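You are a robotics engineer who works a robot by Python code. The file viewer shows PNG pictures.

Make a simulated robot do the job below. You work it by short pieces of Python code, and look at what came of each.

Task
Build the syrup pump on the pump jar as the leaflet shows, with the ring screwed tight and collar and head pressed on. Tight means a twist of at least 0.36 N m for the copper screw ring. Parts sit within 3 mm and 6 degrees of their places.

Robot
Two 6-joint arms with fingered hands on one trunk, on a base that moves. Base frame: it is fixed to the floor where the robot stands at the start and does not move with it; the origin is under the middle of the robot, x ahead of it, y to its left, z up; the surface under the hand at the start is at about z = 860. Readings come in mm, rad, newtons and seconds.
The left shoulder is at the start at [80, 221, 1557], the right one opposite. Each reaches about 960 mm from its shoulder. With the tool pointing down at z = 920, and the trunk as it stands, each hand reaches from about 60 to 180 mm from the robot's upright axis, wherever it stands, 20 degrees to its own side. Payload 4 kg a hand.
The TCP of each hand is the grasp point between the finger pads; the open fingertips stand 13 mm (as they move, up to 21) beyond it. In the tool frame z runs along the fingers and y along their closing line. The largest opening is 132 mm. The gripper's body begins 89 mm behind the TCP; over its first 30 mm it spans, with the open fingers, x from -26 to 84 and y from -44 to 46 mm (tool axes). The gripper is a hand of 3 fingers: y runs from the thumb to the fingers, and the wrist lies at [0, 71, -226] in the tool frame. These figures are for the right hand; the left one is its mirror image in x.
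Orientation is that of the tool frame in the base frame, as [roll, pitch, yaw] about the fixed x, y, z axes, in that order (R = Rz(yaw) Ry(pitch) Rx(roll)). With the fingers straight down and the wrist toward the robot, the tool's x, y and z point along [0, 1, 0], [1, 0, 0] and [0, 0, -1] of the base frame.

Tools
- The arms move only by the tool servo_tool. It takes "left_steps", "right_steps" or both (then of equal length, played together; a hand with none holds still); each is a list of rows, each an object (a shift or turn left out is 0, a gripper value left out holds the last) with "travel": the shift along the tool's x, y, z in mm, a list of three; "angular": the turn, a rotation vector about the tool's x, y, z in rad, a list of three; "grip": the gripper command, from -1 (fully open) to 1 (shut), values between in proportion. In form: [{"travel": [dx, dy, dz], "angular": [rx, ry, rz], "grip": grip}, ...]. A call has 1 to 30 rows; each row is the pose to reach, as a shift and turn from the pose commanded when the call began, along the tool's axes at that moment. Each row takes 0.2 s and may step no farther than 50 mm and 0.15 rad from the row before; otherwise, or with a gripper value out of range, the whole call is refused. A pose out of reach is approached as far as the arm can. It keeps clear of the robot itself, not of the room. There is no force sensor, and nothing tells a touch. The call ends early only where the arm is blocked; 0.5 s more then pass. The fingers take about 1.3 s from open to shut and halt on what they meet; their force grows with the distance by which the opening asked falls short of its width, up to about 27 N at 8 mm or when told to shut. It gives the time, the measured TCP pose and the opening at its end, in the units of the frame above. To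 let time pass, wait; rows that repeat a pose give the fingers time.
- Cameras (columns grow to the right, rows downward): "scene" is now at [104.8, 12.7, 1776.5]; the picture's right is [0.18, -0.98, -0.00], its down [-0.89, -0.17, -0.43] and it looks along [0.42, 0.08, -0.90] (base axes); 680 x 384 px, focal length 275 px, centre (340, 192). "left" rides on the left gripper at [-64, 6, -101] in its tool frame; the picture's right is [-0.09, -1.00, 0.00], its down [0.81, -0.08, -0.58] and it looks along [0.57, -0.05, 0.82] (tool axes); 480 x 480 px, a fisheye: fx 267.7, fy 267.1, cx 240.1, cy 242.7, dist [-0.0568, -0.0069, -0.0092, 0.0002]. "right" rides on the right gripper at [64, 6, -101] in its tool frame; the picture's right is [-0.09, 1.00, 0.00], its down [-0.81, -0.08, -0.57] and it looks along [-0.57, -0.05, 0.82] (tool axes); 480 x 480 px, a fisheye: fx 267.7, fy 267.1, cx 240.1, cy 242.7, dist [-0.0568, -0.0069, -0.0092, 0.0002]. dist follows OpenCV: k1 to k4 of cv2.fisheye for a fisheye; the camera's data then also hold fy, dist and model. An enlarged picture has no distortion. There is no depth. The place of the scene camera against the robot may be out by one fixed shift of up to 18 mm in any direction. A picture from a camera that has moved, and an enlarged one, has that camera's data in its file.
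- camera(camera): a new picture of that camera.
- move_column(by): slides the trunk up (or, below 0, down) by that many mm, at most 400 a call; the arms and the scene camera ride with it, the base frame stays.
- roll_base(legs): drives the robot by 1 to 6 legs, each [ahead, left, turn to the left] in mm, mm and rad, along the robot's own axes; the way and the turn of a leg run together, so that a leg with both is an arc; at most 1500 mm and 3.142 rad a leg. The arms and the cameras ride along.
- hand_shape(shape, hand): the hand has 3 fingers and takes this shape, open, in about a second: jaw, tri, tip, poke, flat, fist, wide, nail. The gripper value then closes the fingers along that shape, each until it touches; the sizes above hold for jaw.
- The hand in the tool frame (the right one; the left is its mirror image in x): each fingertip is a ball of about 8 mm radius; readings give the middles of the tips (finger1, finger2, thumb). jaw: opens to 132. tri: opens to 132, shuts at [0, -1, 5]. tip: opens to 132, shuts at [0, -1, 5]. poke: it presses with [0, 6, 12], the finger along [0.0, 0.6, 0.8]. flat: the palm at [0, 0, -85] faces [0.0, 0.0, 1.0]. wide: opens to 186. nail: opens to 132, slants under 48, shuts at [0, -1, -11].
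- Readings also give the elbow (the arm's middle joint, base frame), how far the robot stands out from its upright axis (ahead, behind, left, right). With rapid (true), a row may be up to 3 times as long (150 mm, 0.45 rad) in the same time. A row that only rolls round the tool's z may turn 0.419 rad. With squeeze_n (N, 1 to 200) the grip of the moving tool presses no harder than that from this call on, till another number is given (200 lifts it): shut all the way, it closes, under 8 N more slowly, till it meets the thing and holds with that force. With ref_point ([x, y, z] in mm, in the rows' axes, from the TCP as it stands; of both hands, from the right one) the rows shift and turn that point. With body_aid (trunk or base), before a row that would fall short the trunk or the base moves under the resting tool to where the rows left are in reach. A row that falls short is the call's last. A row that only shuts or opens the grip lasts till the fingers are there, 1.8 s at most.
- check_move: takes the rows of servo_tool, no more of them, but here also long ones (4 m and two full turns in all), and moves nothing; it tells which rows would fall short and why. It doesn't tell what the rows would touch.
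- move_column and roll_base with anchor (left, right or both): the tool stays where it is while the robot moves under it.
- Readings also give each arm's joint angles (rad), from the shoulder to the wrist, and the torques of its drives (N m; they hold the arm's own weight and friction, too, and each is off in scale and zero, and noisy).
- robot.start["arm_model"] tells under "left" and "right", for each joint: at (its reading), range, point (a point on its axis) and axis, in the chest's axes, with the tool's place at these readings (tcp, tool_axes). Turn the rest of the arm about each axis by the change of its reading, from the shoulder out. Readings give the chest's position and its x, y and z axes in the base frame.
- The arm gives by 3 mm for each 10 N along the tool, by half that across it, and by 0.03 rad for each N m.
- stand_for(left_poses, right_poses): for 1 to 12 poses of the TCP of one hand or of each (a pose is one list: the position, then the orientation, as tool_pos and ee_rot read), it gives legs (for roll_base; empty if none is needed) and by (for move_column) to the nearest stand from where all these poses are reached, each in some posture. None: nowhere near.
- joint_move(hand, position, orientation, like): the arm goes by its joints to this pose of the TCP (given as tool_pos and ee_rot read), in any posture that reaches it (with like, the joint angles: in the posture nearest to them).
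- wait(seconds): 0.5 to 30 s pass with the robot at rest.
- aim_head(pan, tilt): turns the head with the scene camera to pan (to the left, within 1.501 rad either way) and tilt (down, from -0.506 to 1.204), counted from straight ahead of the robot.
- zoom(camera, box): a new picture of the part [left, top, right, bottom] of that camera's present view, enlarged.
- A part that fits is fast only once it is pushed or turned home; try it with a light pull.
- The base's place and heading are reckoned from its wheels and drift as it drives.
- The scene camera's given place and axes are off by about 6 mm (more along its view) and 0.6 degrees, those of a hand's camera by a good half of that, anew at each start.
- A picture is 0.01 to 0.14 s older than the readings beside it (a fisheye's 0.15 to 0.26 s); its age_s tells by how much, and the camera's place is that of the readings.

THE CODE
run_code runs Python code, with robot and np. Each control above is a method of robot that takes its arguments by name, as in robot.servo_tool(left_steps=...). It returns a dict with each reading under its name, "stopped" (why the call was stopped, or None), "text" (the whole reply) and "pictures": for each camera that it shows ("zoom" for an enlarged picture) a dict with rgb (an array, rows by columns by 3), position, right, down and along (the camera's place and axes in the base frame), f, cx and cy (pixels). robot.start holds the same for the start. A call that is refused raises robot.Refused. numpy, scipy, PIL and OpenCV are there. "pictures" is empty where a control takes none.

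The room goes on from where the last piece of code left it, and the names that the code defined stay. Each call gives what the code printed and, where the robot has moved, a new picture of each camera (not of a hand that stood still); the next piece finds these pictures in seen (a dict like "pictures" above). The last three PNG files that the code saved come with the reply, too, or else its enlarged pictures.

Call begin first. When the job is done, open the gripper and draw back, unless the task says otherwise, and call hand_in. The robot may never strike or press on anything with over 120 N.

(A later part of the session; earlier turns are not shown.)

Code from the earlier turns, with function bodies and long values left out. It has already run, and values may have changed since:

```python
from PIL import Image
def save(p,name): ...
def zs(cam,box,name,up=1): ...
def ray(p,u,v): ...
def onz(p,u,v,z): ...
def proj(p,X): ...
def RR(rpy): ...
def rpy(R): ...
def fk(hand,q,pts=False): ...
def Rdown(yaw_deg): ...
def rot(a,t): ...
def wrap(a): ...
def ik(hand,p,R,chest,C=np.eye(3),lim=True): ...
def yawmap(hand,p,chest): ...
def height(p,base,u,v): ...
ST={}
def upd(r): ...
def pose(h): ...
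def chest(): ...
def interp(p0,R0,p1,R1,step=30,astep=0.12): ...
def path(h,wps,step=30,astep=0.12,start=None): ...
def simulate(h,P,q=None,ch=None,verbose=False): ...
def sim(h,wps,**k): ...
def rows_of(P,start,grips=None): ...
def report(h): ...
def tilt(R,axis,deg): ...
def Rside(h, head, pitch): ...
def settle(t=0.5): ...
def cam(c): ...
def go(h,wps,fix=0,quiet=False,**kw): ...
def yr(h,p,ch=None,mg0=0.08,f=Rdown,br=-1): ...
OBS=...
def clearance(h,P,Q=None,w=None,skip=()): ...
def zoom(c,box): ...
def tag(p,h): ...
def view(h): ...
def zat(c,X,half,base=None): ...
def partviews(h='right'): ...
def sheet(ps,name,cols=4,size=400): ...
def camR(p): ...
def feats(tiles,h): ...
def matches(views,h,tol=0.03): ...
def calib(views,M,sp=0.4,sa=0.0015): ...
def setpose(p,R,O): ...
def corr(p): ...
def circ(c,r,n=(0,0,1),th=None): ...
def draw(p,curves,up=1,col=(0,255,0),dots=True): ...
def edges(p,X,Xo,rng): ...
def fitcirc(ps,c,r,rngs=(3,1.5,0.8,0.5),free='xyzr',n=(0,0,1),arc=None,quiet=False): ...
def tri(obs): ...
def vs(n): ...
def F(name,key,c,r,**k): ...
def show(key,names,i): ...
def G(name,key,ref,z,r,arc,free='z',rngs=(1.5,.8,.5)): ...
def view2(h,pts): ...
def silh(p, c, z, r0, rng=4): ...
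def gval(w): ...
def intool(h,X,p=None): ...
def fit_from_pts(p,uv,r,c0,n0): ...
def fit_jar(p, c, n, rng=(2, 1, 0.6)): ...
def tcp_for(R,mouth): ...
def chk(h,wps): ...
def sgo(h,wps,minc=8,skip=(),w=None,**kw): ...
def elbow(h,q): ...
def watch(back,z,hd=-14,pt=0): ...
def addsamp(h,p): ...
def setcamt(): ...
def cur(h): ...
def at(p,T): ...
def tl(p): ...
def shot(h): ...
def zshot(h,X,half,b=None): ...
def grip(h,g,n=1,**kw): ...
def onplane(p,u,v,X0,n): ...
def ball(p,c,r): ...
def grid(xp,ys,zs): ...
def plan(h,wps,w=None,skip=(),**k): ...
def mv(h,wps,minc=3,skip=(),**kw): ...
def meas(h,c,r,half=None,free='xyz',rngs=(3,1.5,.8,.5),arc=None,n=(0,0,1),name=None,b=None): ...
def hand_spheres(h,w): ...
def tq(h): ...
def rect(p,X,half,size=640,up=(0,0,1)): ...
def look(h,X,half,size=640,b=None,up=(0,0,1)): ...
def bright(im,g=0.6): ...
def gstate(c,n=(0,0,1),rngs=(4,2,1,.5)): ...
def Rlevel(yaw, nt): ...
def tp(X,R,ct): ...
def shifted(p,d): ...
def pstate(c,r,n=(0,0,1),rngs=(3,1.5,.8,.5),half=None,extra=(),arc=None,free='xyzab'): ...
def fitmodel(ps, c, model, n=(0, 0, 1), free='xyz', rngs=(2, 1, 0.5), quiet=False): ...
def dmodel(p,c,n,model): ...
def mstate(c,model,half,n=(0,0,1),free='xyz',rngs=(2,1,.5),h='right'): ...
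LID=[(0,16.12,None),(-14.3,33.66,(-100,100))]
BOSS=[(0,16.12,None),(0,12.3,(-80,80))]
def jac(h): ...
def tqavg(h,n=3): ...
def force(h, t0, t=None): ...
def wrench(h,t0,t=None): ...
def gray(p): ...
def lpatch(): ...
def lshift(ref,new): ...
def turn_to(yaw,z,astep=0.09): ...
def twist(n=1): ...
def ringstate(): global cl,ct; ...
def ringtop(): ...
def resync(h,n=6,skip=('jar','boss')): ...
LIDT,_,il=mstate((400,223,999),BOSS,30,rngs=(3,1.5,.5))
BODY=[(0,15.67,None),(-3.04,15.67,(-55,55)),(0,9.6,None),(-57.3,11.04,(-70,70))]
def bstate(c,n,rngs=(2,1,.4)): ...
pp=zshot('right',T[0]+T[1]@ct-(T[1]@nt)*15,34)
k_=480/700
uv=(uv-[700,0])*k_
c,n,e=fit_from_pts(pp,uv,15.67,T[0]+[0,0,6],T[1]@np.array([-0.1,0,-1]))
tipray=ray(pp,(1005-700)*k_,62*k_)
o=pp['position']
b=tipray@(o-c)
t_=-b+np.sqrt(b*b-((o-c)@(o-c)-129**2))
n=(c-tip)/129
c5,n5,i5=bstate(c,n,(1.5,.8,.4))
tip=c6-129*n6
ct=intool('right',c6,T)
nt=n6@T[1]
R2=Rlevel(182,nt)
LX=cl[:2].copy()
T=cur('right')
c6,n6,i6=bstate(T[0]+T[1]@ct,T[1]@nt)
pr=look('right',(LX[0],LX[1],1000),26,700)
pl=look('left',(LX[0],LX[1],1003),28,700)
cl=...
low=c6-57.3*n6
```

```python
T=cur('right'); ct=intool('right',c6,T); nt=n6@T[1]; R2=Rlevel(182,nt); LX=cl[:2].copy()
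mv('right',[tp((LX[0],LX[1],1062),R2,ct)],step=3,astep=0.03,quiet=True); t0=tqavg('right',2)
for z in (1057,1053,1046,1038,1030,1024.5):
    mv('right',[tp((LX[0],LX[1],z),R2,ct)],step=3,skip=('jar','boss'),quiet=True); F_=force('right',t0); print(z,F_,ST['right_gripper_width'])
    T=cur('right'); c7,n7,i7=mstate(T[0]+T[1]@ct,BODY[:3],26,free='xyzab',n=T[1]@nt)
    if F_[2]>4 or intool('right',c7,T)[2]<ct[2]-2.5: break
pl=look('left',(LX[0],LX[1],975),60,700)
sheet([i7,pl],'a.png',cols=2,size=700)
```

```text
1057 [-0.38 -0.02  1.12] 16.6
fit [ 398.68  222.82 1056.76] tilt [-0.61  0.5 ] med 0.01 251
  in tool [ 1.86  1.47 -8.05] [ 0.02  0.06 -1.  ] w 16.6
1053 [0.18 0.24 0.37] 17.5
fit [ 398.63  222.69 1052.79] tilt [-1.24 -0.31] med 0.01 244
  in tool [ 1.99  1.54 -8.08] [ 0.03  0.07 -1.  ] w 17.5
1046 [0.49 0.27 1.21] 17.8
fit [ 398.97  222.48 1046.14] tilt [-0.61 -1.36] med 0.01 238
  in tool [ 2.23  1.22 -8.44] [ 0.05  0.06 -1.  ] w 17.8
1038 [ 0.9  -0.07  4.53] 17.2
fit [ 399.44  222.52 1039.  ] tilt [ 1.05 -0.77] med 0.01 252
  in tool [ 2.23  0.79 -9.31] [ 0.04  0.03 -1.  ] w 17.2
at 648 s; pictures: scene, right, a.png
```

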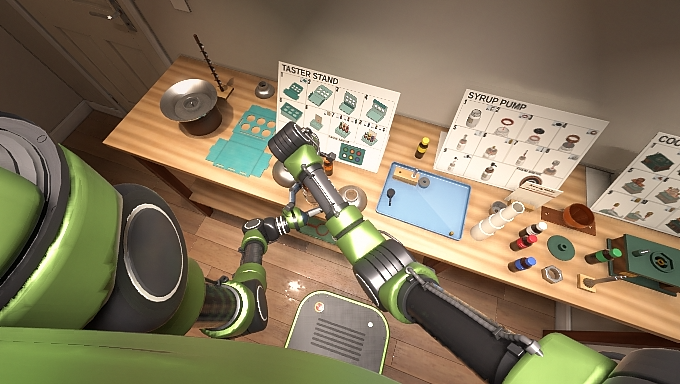

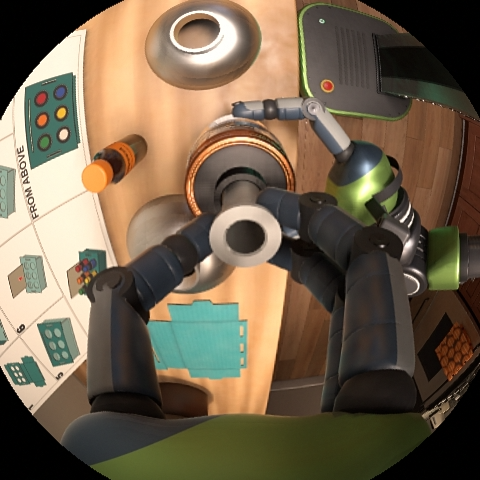

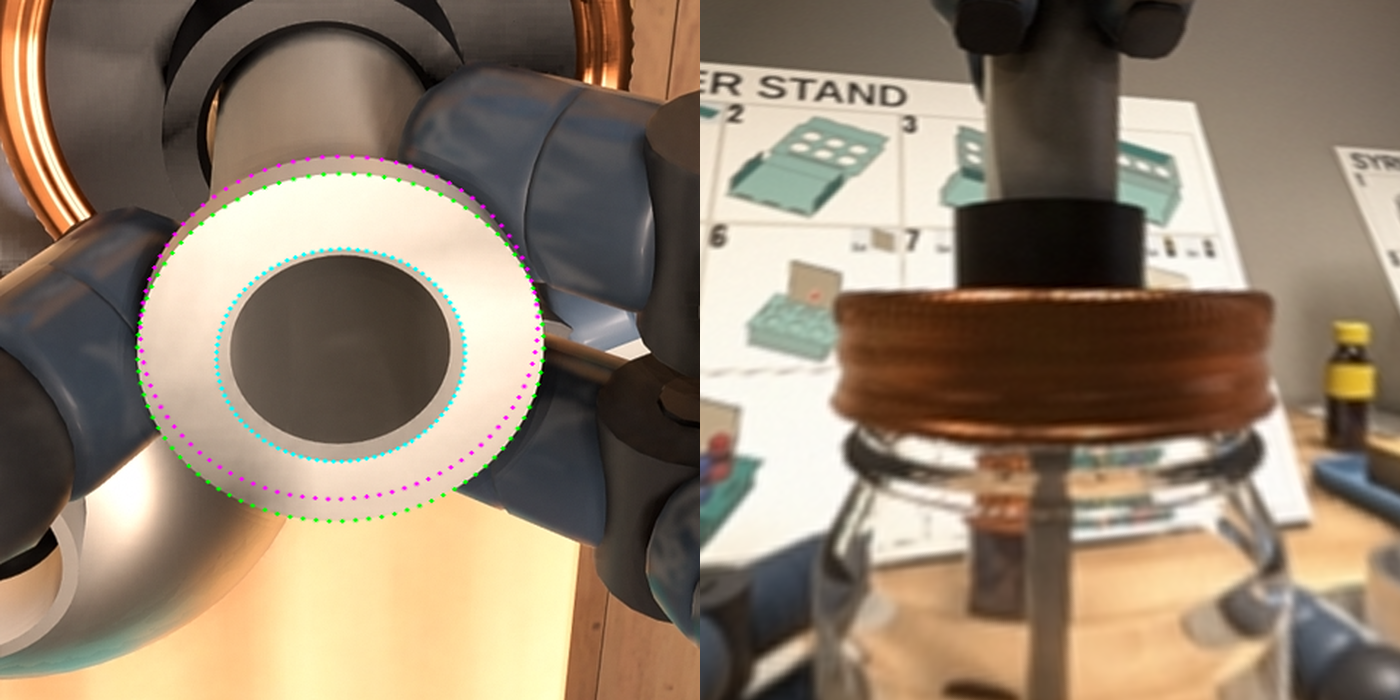

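```python
import inspect
print(cur('right')); print(pose('right'))
print(ct,nt,LX)
```

```text
(array([ 399.73,  224.49, 1029.6 ]), array([[ 0.04, -1.  , -0.04],
       [-1.  , -0.03, -0.03],
       [ 0.03,  0.05, -1.  ]]))
(array([ 401.8,  225.1, 1031.3]), array([[ 0.03, -1.  , -0.05],
       [-1.  , -0.03, -0.03],
       [ 0.03,  0.05, -1.  ]]))
[ 2.22  1.22 -8.3 ] [ 0.03  0.05 -1.  ] [398.96 222.49]
at 648 s; pictures: none, as the robot has not moved
```

```python
ps=[shot('right'),shot('left'),look('right',[399,222.5,1010],45),look('left',[399,222.5,1000],35),look('scene',[399,222.5,1000],80)]
sheet(ps,'a.png',3,560)
print(ST['right_gripper_width'])
print([ (k) for k in ST.keys()])
```

```text
Traceback (most recent call last):
  File "code40", line 25, in zshot
    b=shot(h) if b is None else b
      ~~~~^^^
  File "code40", line 23, in shot
    p=tag(cam(h),h); addsamp(h,p); return at(p,cur(h))
  File "code16", line 49, in tag
    p['tool']=pose(h); p['hand']=h; return p
              ~~~~^^^
  File "code9", line 7, in pose
    def pose(h): return np.array(ST[h+'_tool_pos'],float),RR(ST[h+'_ee_rot'])
                                 ~~^^^^^^^^^^^^^^^
KeyError: 'scene_tool_pos'
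at 648 s; pictures: 1750_zoom.png, 1752_zoom.png
```

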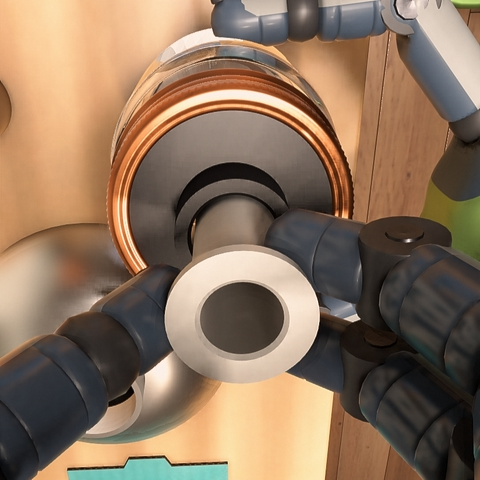

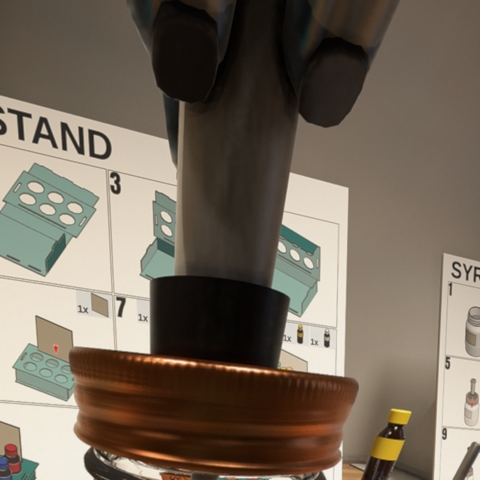

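```python
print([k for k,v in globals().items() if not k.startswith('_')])
print(ST.keys())
print(OBS)
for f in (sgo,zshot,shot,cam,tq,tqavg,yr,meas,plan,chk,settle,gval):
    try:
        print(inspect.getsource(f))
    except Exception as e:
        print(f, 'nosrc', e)
p=cam('scene'); Image.fromarray(p['rgb']).resize((1360,768),Image.LANCZOS).save('a.png')
p=shot('left'); Image.fromarray(p['rgb']).resize((960,960),Image.LANCZOS).save('b.png')
```

```text
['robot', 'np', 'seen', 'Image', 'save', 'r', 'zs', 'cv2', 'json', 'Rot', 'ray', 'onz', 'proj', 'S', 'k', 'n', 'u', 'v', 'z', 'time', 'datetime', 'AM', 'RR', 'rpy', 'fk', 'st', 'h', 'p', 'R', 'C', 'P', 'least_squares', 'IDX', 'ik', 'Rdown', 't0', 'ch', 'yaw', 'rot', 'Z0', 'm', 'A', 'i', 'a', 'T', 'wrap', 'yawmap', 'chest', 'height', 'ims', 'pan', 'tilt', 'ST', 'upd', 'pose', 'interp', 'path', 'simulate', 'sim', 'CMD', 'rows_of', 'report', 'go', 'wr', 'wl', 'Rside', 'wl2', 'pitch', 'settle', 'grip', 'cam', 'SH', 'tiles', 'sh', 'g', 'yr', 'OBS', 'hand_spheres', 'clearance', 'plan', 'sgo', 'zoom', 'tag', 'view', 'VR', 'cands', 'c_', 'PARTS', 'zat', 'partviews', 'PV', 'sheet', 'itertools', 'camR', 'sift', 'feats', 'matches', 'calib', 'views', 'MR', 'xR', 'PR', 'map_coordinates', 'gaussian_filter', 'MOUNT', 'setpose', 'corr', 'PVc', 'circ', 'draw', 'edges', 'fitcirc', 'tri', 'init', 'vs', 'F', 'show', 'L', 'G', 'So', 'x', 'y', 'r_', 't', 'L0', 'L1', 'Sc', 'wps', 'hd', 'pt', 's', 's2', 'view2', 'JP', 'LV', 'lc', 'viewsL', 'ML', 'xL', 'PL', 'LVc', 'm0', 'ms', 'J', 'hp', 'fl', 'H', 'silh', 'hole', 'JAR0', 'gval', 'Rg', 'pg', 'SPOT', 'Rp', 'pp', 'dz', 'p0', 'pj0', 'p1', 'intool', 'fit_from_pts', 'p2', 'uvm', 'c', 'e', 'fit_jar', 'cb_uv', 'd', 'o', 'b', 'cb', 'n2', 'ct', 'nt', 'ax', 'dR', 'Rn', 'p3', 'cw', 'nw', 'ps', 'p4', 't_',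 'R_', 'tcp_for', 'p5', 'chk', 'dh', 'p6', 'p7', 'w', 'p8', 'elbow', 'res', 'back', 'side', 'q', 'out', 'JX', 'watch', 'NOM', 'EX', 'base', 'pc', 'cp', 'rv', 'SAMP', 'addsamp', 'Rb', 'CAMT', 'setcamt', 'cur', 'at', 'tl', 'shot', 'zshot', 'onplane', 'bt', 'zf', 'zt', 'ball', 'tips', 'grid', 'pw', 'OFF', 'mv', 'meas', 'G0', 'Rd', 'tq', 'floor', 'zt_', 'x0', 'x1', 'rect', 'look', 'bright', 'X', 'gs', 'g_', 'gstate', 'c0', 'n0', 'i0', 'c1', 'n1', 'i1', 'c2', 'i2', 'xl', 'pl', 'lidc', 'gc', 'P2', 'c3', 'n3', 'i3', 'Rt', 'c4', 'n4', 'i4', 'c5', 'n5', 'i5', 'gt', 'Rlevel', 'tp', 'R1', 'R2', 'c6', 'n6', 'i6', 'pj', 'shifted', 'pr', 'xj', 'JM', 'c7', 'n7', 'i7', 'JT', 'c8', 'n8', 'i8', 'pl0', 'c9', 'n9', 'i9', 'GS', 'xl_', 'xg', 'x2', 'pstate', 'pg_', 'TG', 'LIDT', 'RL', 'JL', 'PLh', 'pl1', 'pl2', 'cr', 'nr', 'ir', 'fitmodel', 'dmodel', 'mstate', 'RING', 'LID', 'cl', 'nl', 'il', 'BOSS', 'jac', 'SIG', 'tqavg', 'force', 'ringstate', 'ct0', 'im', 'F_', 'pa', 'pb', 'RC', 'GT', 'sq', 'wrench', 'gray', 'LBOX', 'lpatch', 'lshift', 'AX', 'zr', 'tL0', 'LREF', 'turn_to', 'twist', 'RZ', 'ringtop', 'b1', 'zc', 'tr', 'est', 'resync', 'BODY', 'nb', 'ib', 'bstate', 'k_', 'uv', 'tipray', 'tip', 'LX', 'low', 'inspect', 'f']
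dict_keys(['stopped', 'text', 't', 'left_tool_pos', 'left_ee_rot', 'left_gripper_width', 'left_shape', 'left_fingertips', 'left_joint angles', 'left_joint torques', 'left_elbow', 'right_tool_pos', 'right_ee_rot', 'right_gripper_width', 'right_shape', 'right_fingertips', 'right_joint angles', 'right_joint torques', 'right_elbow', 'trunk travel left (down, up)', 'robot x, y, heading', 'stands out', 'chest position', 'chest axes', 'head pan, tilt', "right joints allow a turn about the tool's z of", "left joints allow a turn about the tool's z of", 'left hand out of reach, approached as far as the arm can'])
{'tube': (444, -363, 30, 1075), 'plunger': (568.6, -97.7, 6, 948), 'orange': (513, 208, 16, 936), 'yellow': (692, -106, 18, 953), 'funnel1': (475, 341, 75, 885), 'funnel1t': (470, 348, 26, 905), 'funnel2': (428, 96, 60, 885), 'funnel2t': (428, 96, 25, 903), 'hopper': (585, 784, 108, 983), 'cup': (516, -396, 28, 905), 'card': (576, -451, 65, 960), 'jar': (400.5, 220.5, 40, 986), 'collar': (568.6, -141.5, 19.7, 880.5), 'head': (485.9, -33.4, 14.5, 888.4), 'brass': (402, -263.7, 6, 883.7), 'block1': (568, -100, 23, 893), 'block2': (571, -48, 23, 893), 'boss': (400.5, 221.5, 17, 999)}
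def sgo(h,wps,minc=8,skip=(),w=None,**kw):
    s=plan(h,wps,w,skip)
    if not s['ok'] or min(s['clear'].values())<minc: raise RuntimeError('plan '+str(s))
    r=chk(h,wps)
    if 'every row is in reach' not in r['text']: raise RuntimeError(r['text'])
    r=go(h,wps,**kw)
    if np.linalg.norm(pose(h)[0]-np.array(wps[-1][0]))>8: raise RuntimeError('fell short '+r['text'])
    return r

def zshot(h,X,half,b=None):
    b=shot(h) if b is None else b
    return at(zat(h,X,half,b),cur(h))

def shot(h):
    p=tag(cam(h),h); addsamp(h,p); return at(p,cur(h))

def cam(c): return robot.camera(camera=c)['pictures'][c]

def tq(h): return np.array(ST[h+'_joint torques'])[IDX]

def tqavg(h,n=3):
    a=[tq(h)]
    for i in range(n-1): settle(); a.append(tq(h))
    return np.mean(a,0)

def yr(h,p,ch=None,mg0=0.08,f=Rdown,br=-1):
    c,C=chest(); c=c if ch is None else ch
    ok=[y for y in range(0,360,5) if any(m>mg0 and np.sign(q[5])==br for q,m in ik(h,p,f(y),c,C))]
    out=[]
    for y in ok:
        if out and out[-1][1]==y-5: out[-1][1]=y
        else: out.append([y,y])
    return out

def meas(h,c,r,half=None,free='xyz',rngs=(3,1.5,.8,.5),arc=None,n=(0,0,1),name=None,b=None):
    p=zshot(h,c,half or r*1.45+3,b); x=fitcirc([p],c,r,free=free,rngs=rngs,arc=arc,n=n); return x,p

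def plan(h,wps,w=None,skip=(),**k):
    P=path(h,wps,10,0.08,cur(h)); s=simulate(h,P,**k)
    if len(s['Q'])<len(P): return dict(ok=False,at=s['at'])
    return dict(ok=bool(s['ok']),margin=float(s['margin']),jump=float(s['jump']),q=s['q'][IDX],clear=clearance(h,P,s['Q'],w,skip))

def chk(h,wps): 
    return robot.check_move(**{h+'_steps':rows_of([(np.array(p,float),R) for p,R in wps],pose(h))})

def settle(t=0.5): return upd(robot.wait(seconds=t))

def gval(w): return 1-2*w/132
at 648 s; pictures: a.png, b.png
```

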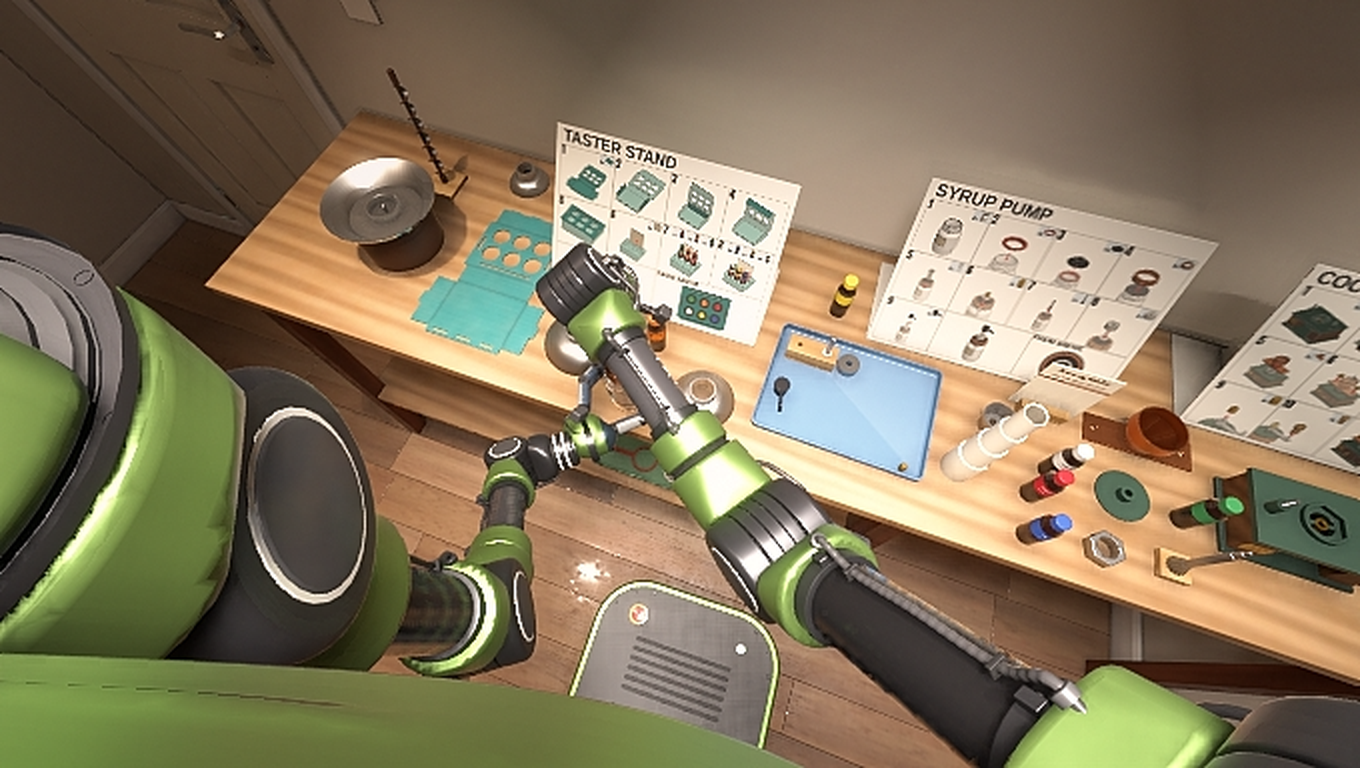

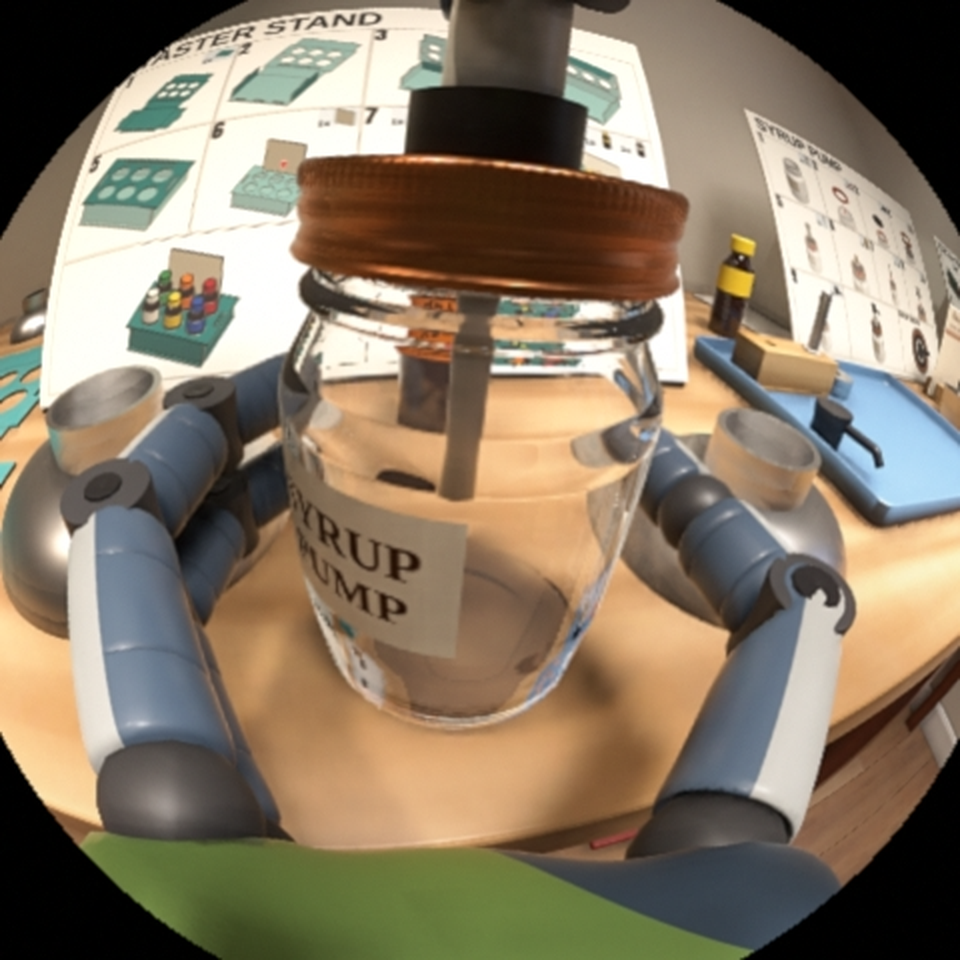

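```python
z=robot.zoom(camera='scene',box=[425,80,620,200])['pictures']['zoom']; Image.fromarray(z['rgb']).resize((1300,800),Image.LANCZOS).save('b.png')
t0=tqavg('right',2)
P0,R0=cur('right')
mv('right',[(P0+[1.0,0.2,0],R0)],skip=('jar','boss'),quiet=True); settle()
print(force('right',t0), pose('right')[0]-cur('right')[0])
for i in range(6):
    P,R=cur('right')
    mv('right',[(P+[0,0,-2],R)],skip=('jar','boss'),quiet=True); 
    F_=force('right',t0); print(cur('right')[0],F_, pose('right')[0]-cur('right')[0])
    if F_[2]>4: break
ps=[look('right',[399,222.5,1010],45),look('left',[399,222.5,1000],35)]
sheet(ps,'a.png',2,640)
```

```text
[-0.09 -0.02 -0.95] [ 1.37 -0.59  1.5 ]
[ 400.73  224.69 1027.6 ] [0.22 0.4  0.22] [1.27 1.21 2.4 ]
[ 400.73  224.69 1025.6 ] [-0.65  0.32 -3.76] [0.07 0.51 0.3 ]
[ 400.73  224.69 1023.6 ] [-0.66  0.18 -3.94] [-0.03  1.11  0.8 ]
[ 400.73  224.69 1021.6 ] [-1.02 -0.21 -3.26] [-0.43  3.01 -0.6 ]
[ 400.73  224.69 1019.6 ] [-0.75  0.19 -3.57] [-0.13  0.61 -1.2 ]
[ 400.73  224.69 1017.6 ] [-0.59  0.06 -3.92] [-0.53  0.71 -0.1 ]
at 658 s; pictures: scene, right, b.png, a.png
```

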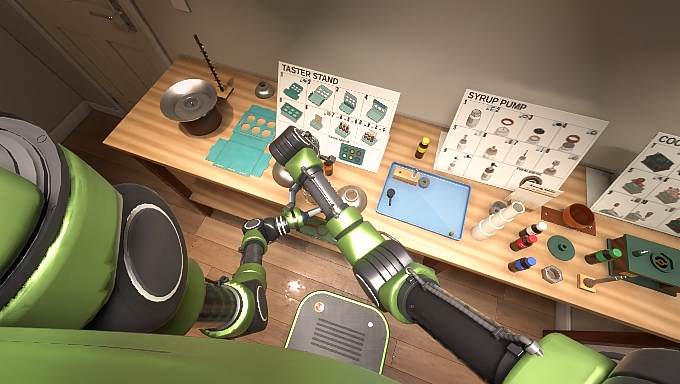

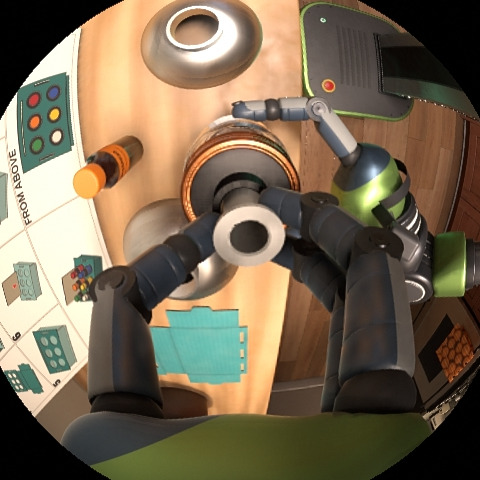

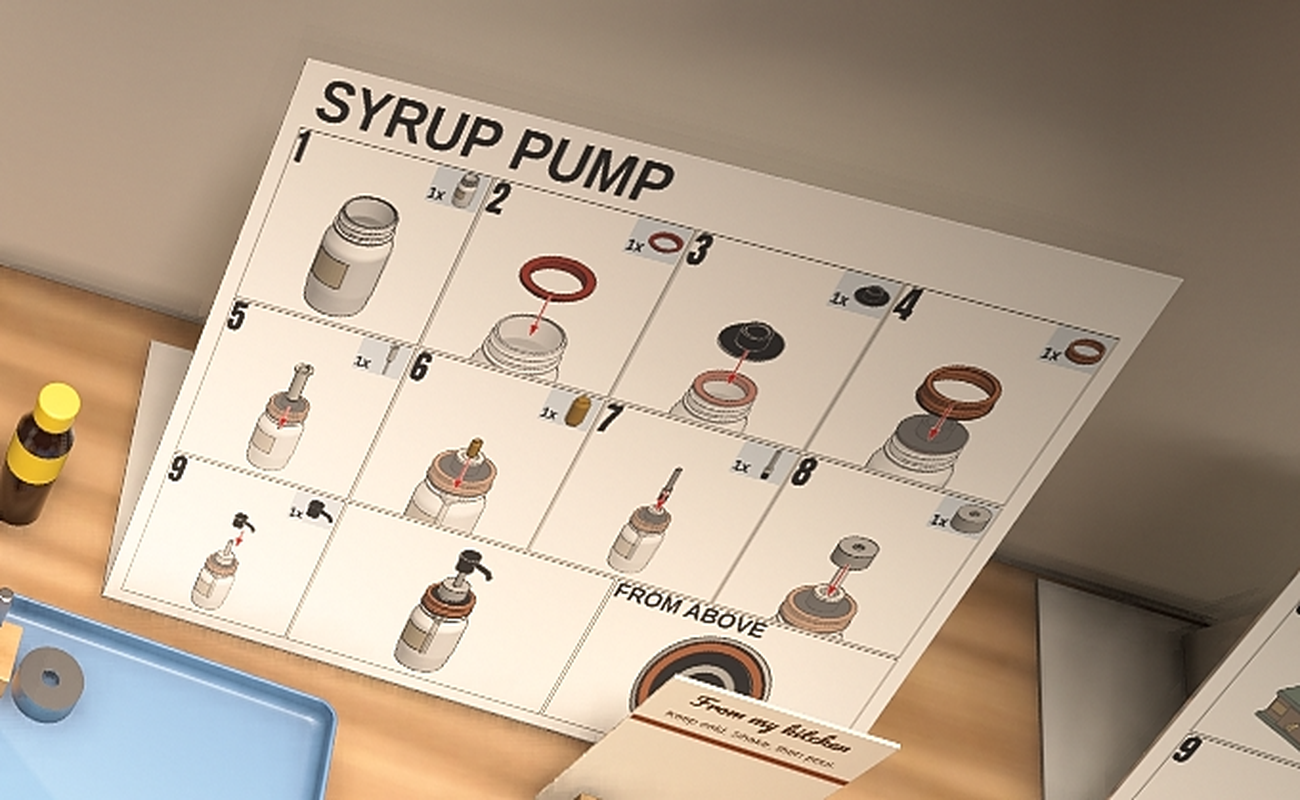

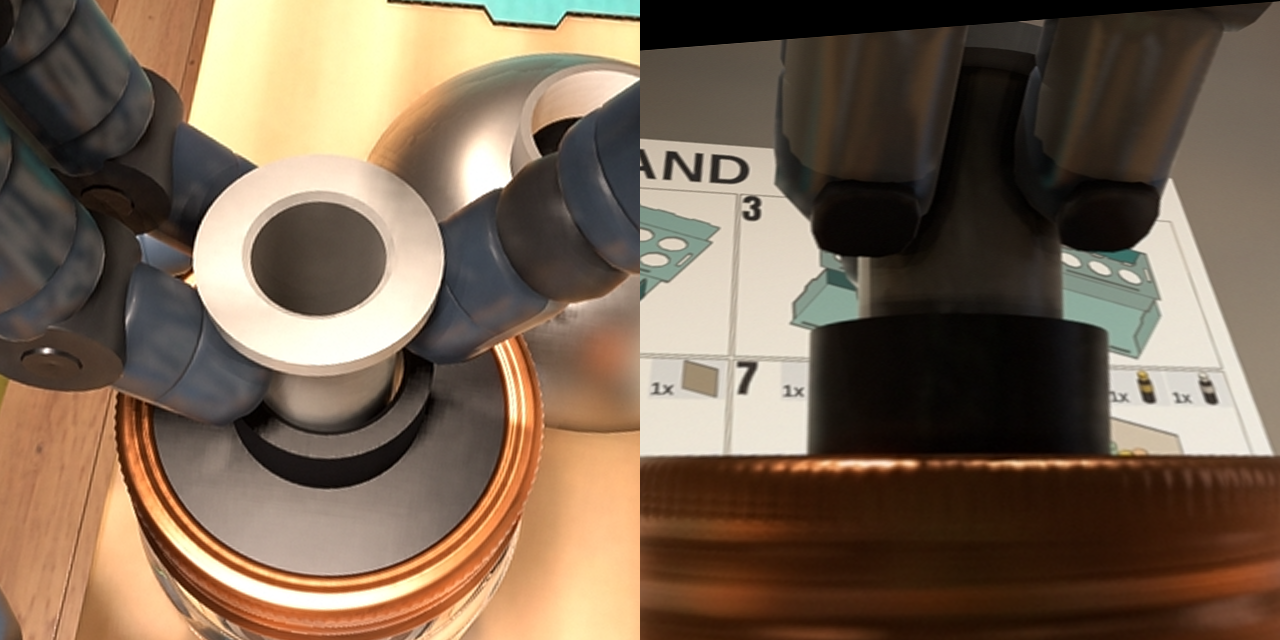

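```python
P,R=cur('right')
mv('right',[(P+[0,0,-2],R)],skip=('jar','boss'),quiet=True)
ims=[]
for w in (18.5,21,24,28,34):
    grip('right',gval(w),n=2); print(w,ST['right_gripper_width']); ims.append(look('left',[399,222.5,1000],35))
ims.append(look('right',[399,222.5,1001],45))
sheet(ims,'a.png',3,480)
```

```text
18.5 18.9
21 20.5
24 22.0
28 24.6
34 34.5
at 663 s; pictures: scene, right, a.png
```

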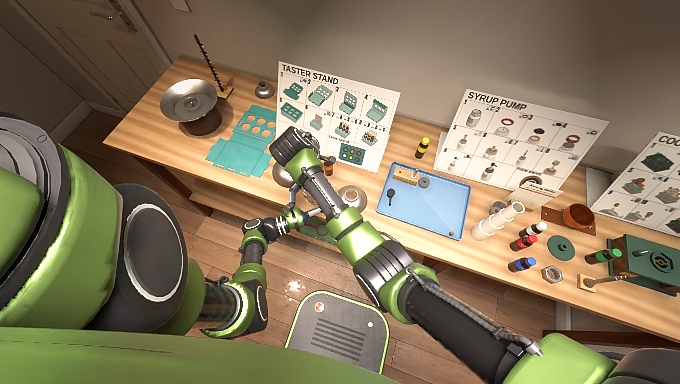

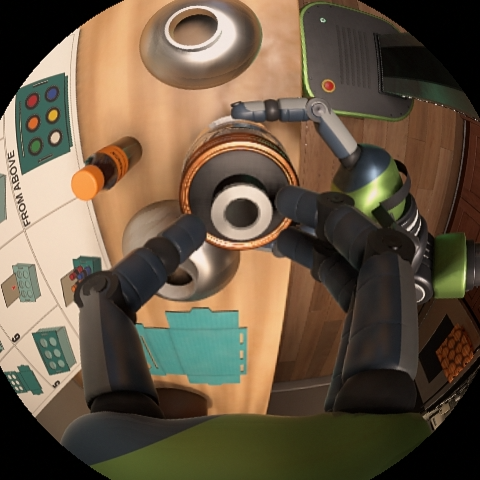

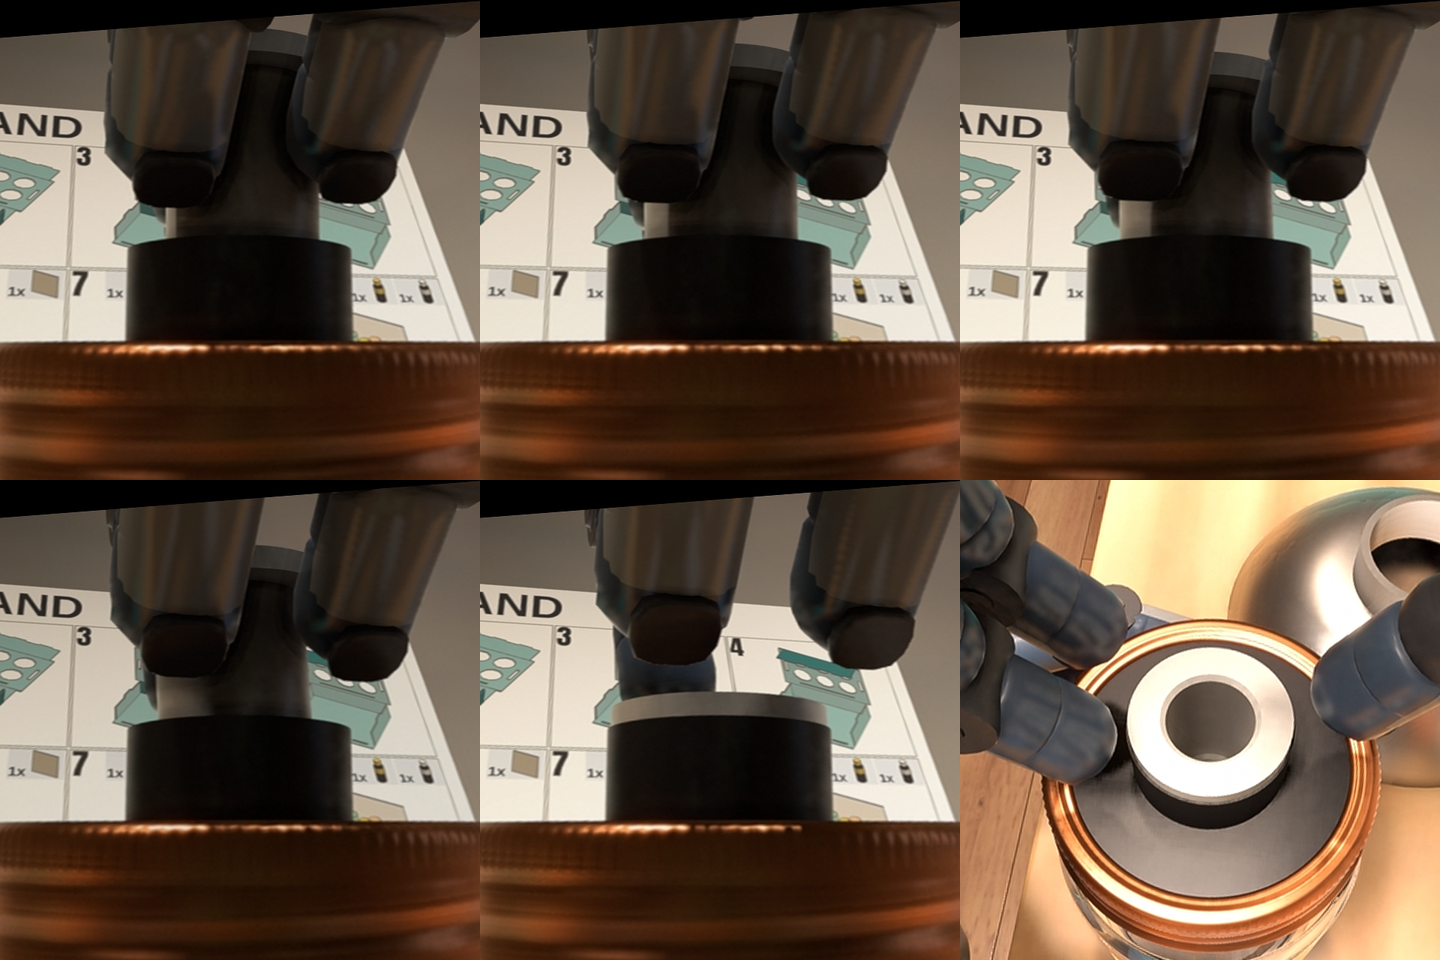

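```python
print(BODY,BOSS,LID)
FL=[(0,16,None),(0,9.6,None)]
ims=[]
c,n,im=mstate([399.5,222.5,1001],[m for m in BODY if m[0]>-2.0],26); ims.append(im)
mv('right',[(np.array([400.,223,1040]),Rdown(182))],skip=('jar','boss'),quiet=True); settle()
c,n,im=mstate(c,[m for m in BODY if m[0]>-2.0],26); ims.append(im)
FLG=c.copy()
sheet(ims,'a.png',2,640)
```

```text
[(0, 15.67, None), (-3.04, 15.67, (-55, 55)), (0, 9.6, None), (-57.3, 11.04, (-70, 70))] [(0, 16.12, None), (0, 12.3, (-80, 80))] [(0, 16.12, None), (-14.3, 33.66, (-100, 100))]
fit [ 400.97  223.17 1000.68] tilt [0. 0.] med 0.01 217
  in tool [ 1.1  -0.87 14.93] [ 0.03  0.05 -1.  ] w 34.5
fit [ 400.34  224.13 1000.51] tilt [0. 0.] med 0.01 228
  in tool [-1.12 -0.38 39.49] [ 0. -0. -1.] w 33.5
at 665 s; pictures: scene, right, a.png
```

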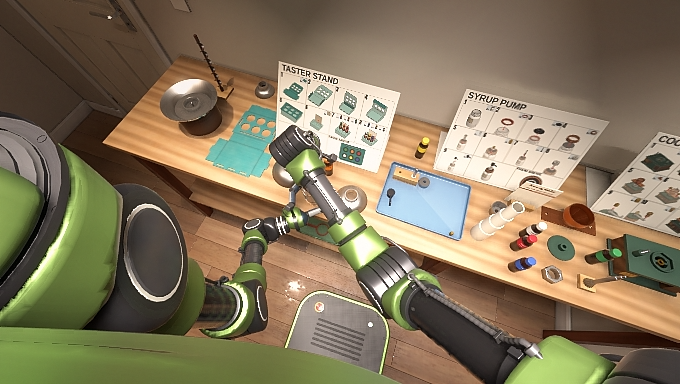

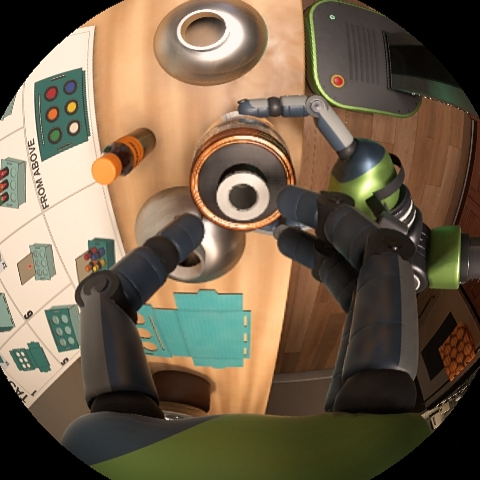

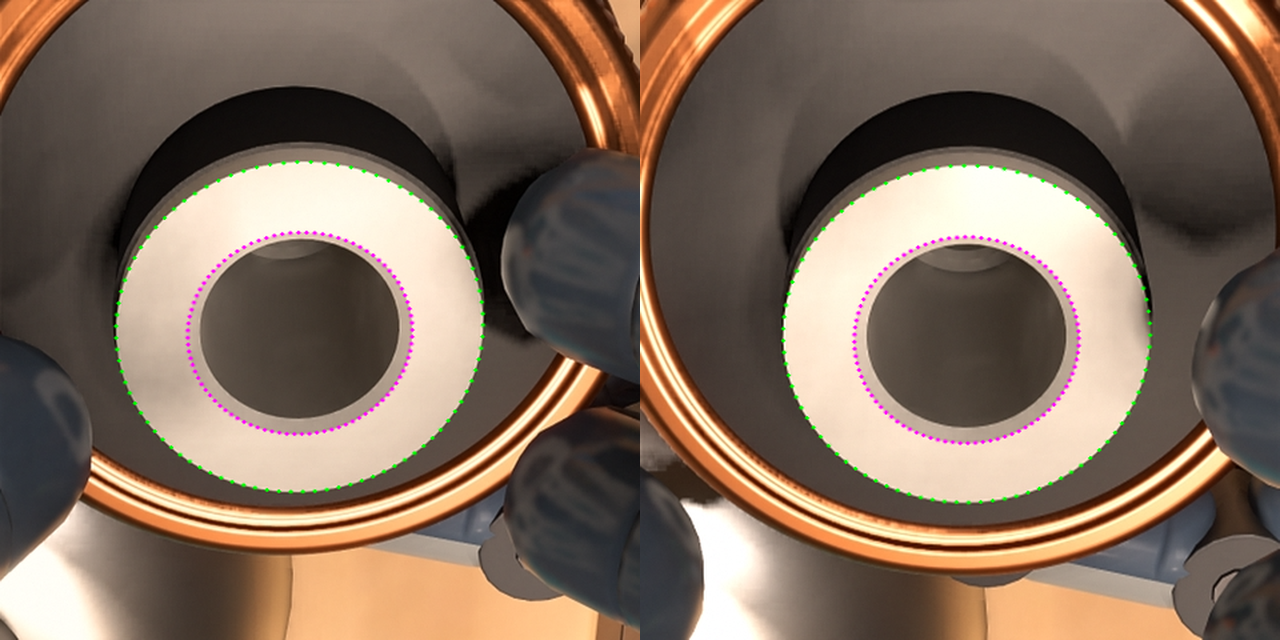

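```python
OBS['boss']=(400.5,223,17,1001)
print(yr('right',[402,-263.7,880]),yr('right',[402,-263.7,960]))
grip('right',gval(36),n=1)
mv('right',[(np.array([400.,200,1065]),Rdown(175)),(np.array([410.,0,1050]),Rdown(140)),(np.array([402.,-240,990]),Rdown(112)),(np.array([402.,-263.7,925]),Rdown(112))],quiet=True); settle()
BR=[(0,4.55,None),(-1.45,6,(-70,70)),(-18.7,6,(-60,60))]
b=shot('right')
p=zshot('right',[402,-263.7,878],22,b)
sheet([p,look('right',[402,-263.7,875],60)],'a.png',2,640)
```

```text
[[50, 165], [185, 300]] [[75, 160], [185, 275]]
at 671 s; pictures: scene, right, a.png
```

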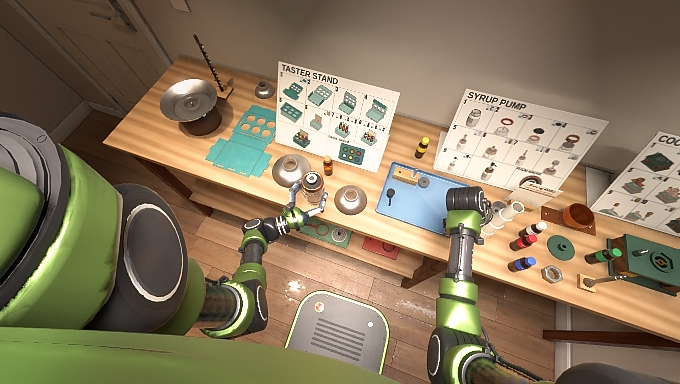

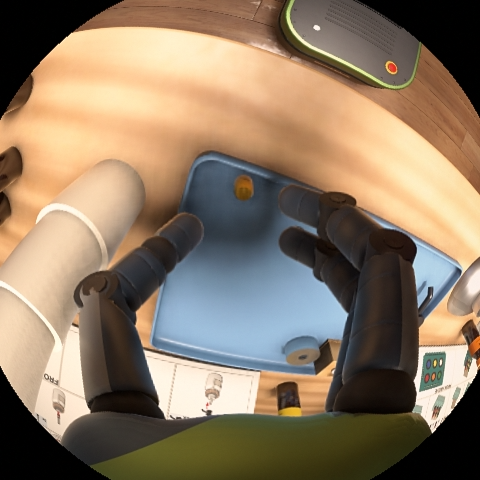

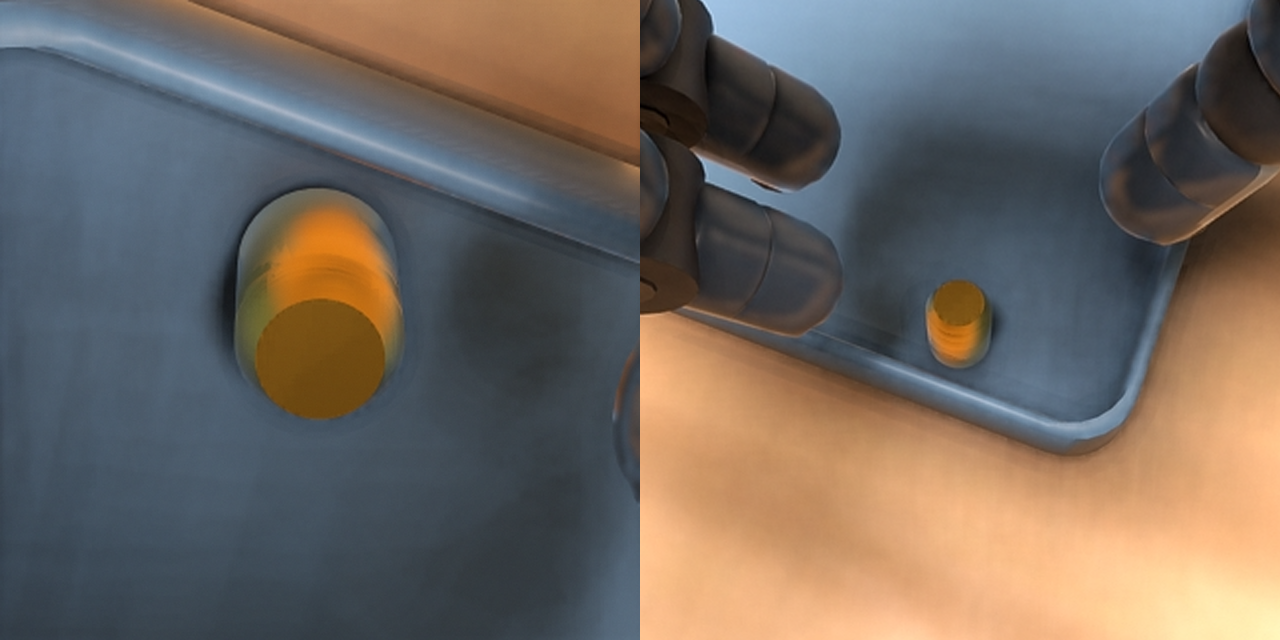

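```python
z1=robot.zoom(camera='scene',box=[478,128,520,162])['pictures']['zoom']
z2=robot.zoom(camera='scene',box=[500,134,520,150])['pictures']['zoom']
pa=zshot('right',[402,-263.7,875],30)
mv('right',[(np.array([425.,-255,915]),Rdown(85))],quiet=True); settle()
pb=zshot('right',[402,-263.7,875],30)
sheet([z1,z2,pa,pb],'a.png',2,640)
print(pa['position'],pb['position'],pa['rgb'].shape)
```

```text
[ 338.22 -284.54 1029.94] [ 358.71 -244.61 1019.94] (480, 480, 3)
at 674 s; pictures: scene, right, a.png
```

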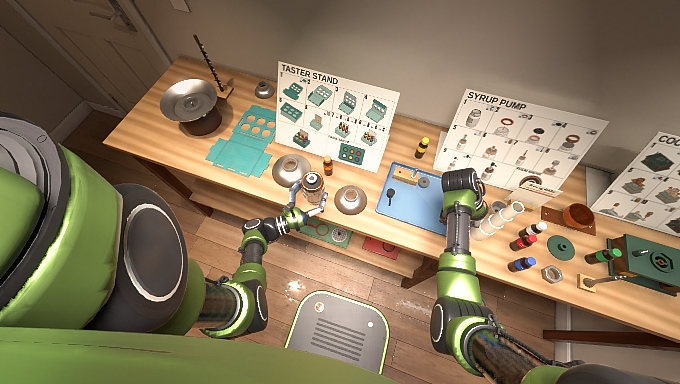

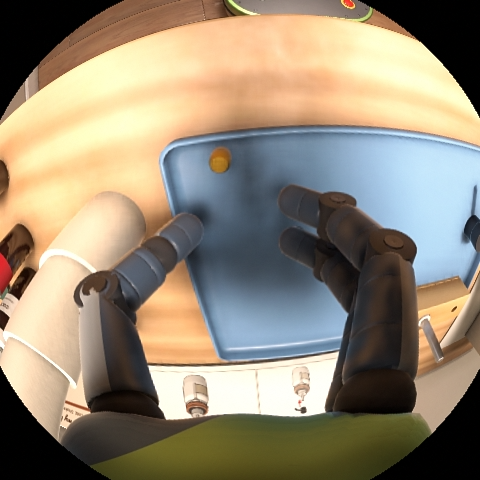

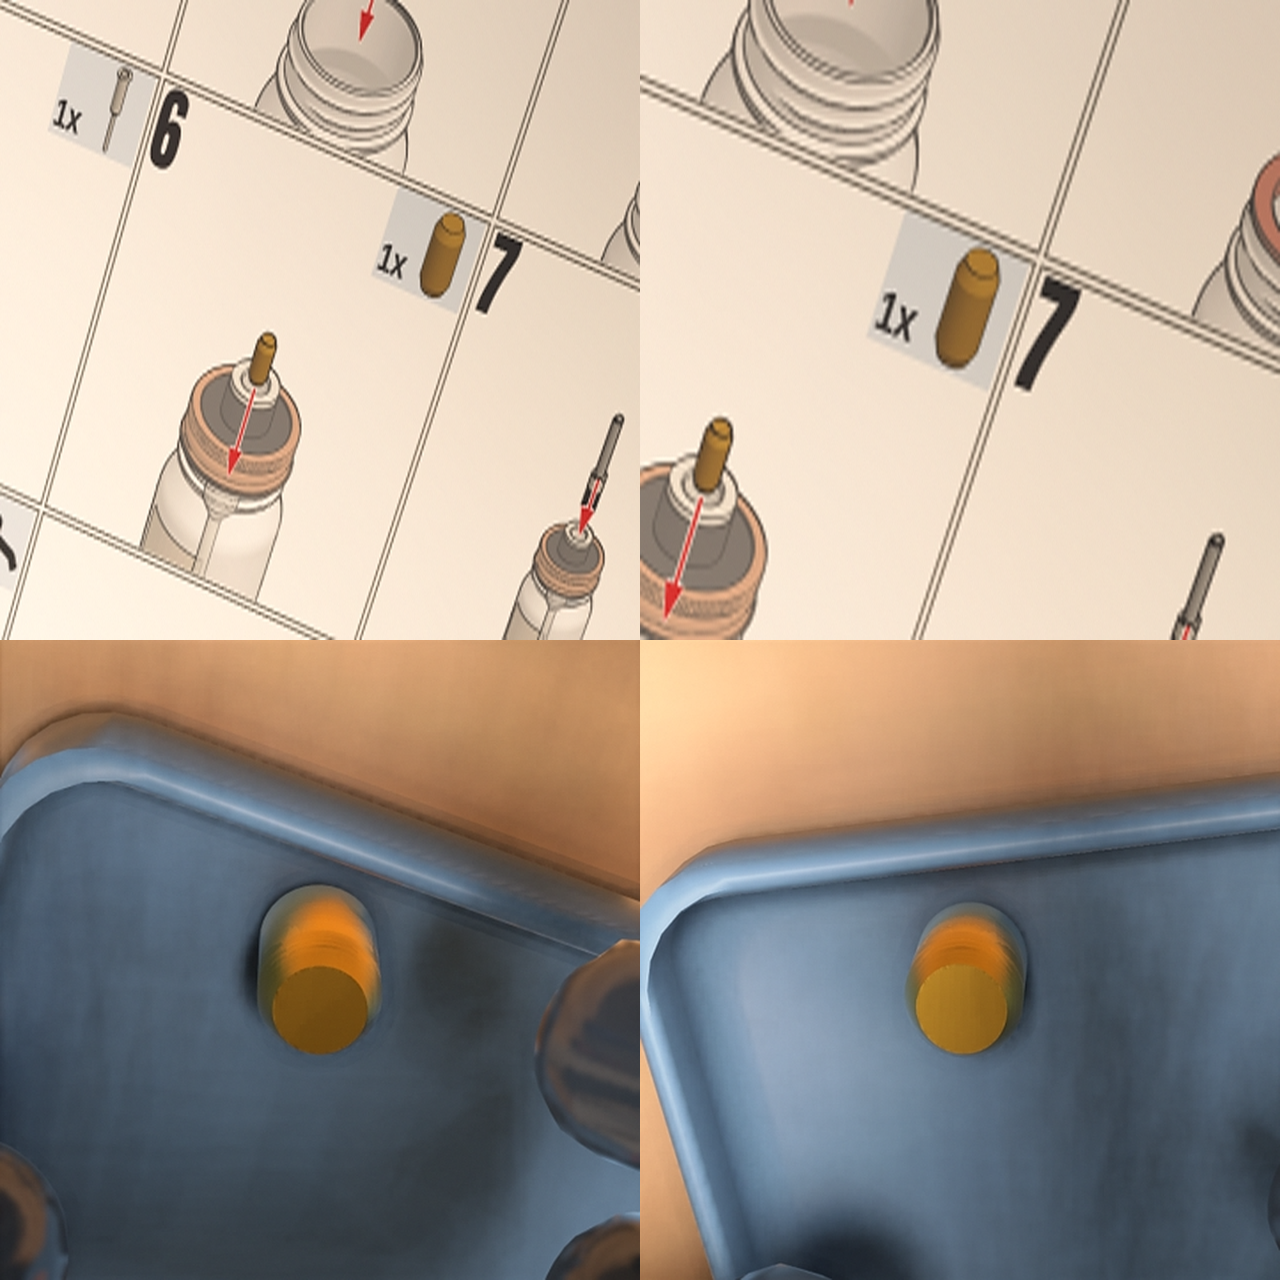

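```python
xb=fitcirc([pa,pb],[402,-263.7,883.7],4.55,free='xyzr',rngs=(2,1,.5)); print(xb)
for zz in (864,868,872,876):
    print(zz,[onz(pa,u*.75,v*.75,zz).round(1) for u,v in ((190,165),(520,283))],[onz(pb,u*.75,v*.75,zz).round(1) for u,v in ((160,250),(600,196))])
print('hl')
for zz in (868,872,876):
    print(zz,[onz(pa,u*.75,v*.75,zz).round(1) for u,v in ((190,148),(520,268))],[onz(pb,u*.75,v*.75,zz).round(1) for u,v in ((160,231),(600,175))])
print(ST['right_fingertips'], ST['right_gripper_width'])
print(yr('right',[402,-263.7,882]))
for y in (60,70,80,90):
    print(y,plan('right',[(np.array([402.,-263.7,915]),Rdown(y)),(np.array([402.,-263.7,882]),Rdown(y))],skip=('brass',)))
```

```text
circle [ 400.24 -263.79  885.19    4.51] tilt [0. 0.] med 0.02 134
[ 400.24 -263.79  885.19    4.51    0.      0.  ]
864 [array([ 392.5, -280.1,  864. ]), array([ 394.4, -243.9,  864. ])] [array([ 390.8, -281.3,  864. ]), array([ 393.6, -233.3,  864. ])]
868 [array([ 391.2, -280.2,  868. ]), array([ 393. , -244.9,  868. ])] [array([ 389.9, -280.4,  868. ]), array([ 392.7, -233.6,  868. ])]
872 [array([ 389.9, -280.3,  872. ]), array([ 391.7, -245.9,  872. ])] [array([ 389.1, -279.4,  872. ]), array([ 391.8, -233.9,  872. ])]
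876 [array([ 388.6, -280.4,  876. ]), array([ 390.3, -246.9,  876. ])] [array([ 388.3, -278.5,  876. ]), array([ 390.9, -234.2,  876. ])]
hl
868 [array([ 389.6, -280.6,  868. ]), array([ 391.5, -245.5,  868. ])] [array([ 388.1, -279.8,  868. ]), array([ 390.7, -233.4,  868. ])]
872 [array([ 388.3, -280.7,  872. ]), array([ 390.2, -246.4,  872. ])] [array([ 387.3, -278.9,  872. ]), array([ 389.8, -233.7,  872. ])]
876 [array([ 387. , -280.8,  876. ]), array([ 388.9, -247.4,  876. ])] [array([ 386.5, -278. ,  876. ]), array([ 389., -234.,  876.])]
[[11.3, 25.6, 5.1], [-12.7, 25.9, 5.3], [0.0, -27.2, 5.2]] 35.2
[[50, 165], [185, 295]]
60 {'ok': True, 'margin': 0.09, 'jump': 0.05, 'q': array([-0.04,  0.17,  1.3 , -0.6 , -1.84, -1.06]), 'clear': {'table': 9, 'tube': 23, 'cup': 108}}
70 {'ok': True, 'margin': 0.18, 'jump': 0.05, 'q': array([-0.05,  0.14,  1.34, -0.65, -1.75, -1.2 ]), 'clear': {'table': 9, 'tube': 23, 'cup': 108}}
80 {'ok': True, 'margin': 0.27, 'jump': 0.03, 'q': array([-0.06,  0.11,  1.38, -0.68, -1.66, -1.33]), 'clear': {'table': 9, 'tube': 23, 'cup': 108}}
90 {'ok': True, 'margin': 0.34, 'jump': 0.03, 'q': array([-0.07,  0.07,  1.42, -0.7 , -1.55, -1.47]), 'clear': {'table': 9, 'tube': 21, 'cup': 104}}
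at 674 s; pictures: none, as the robot has not moved
```

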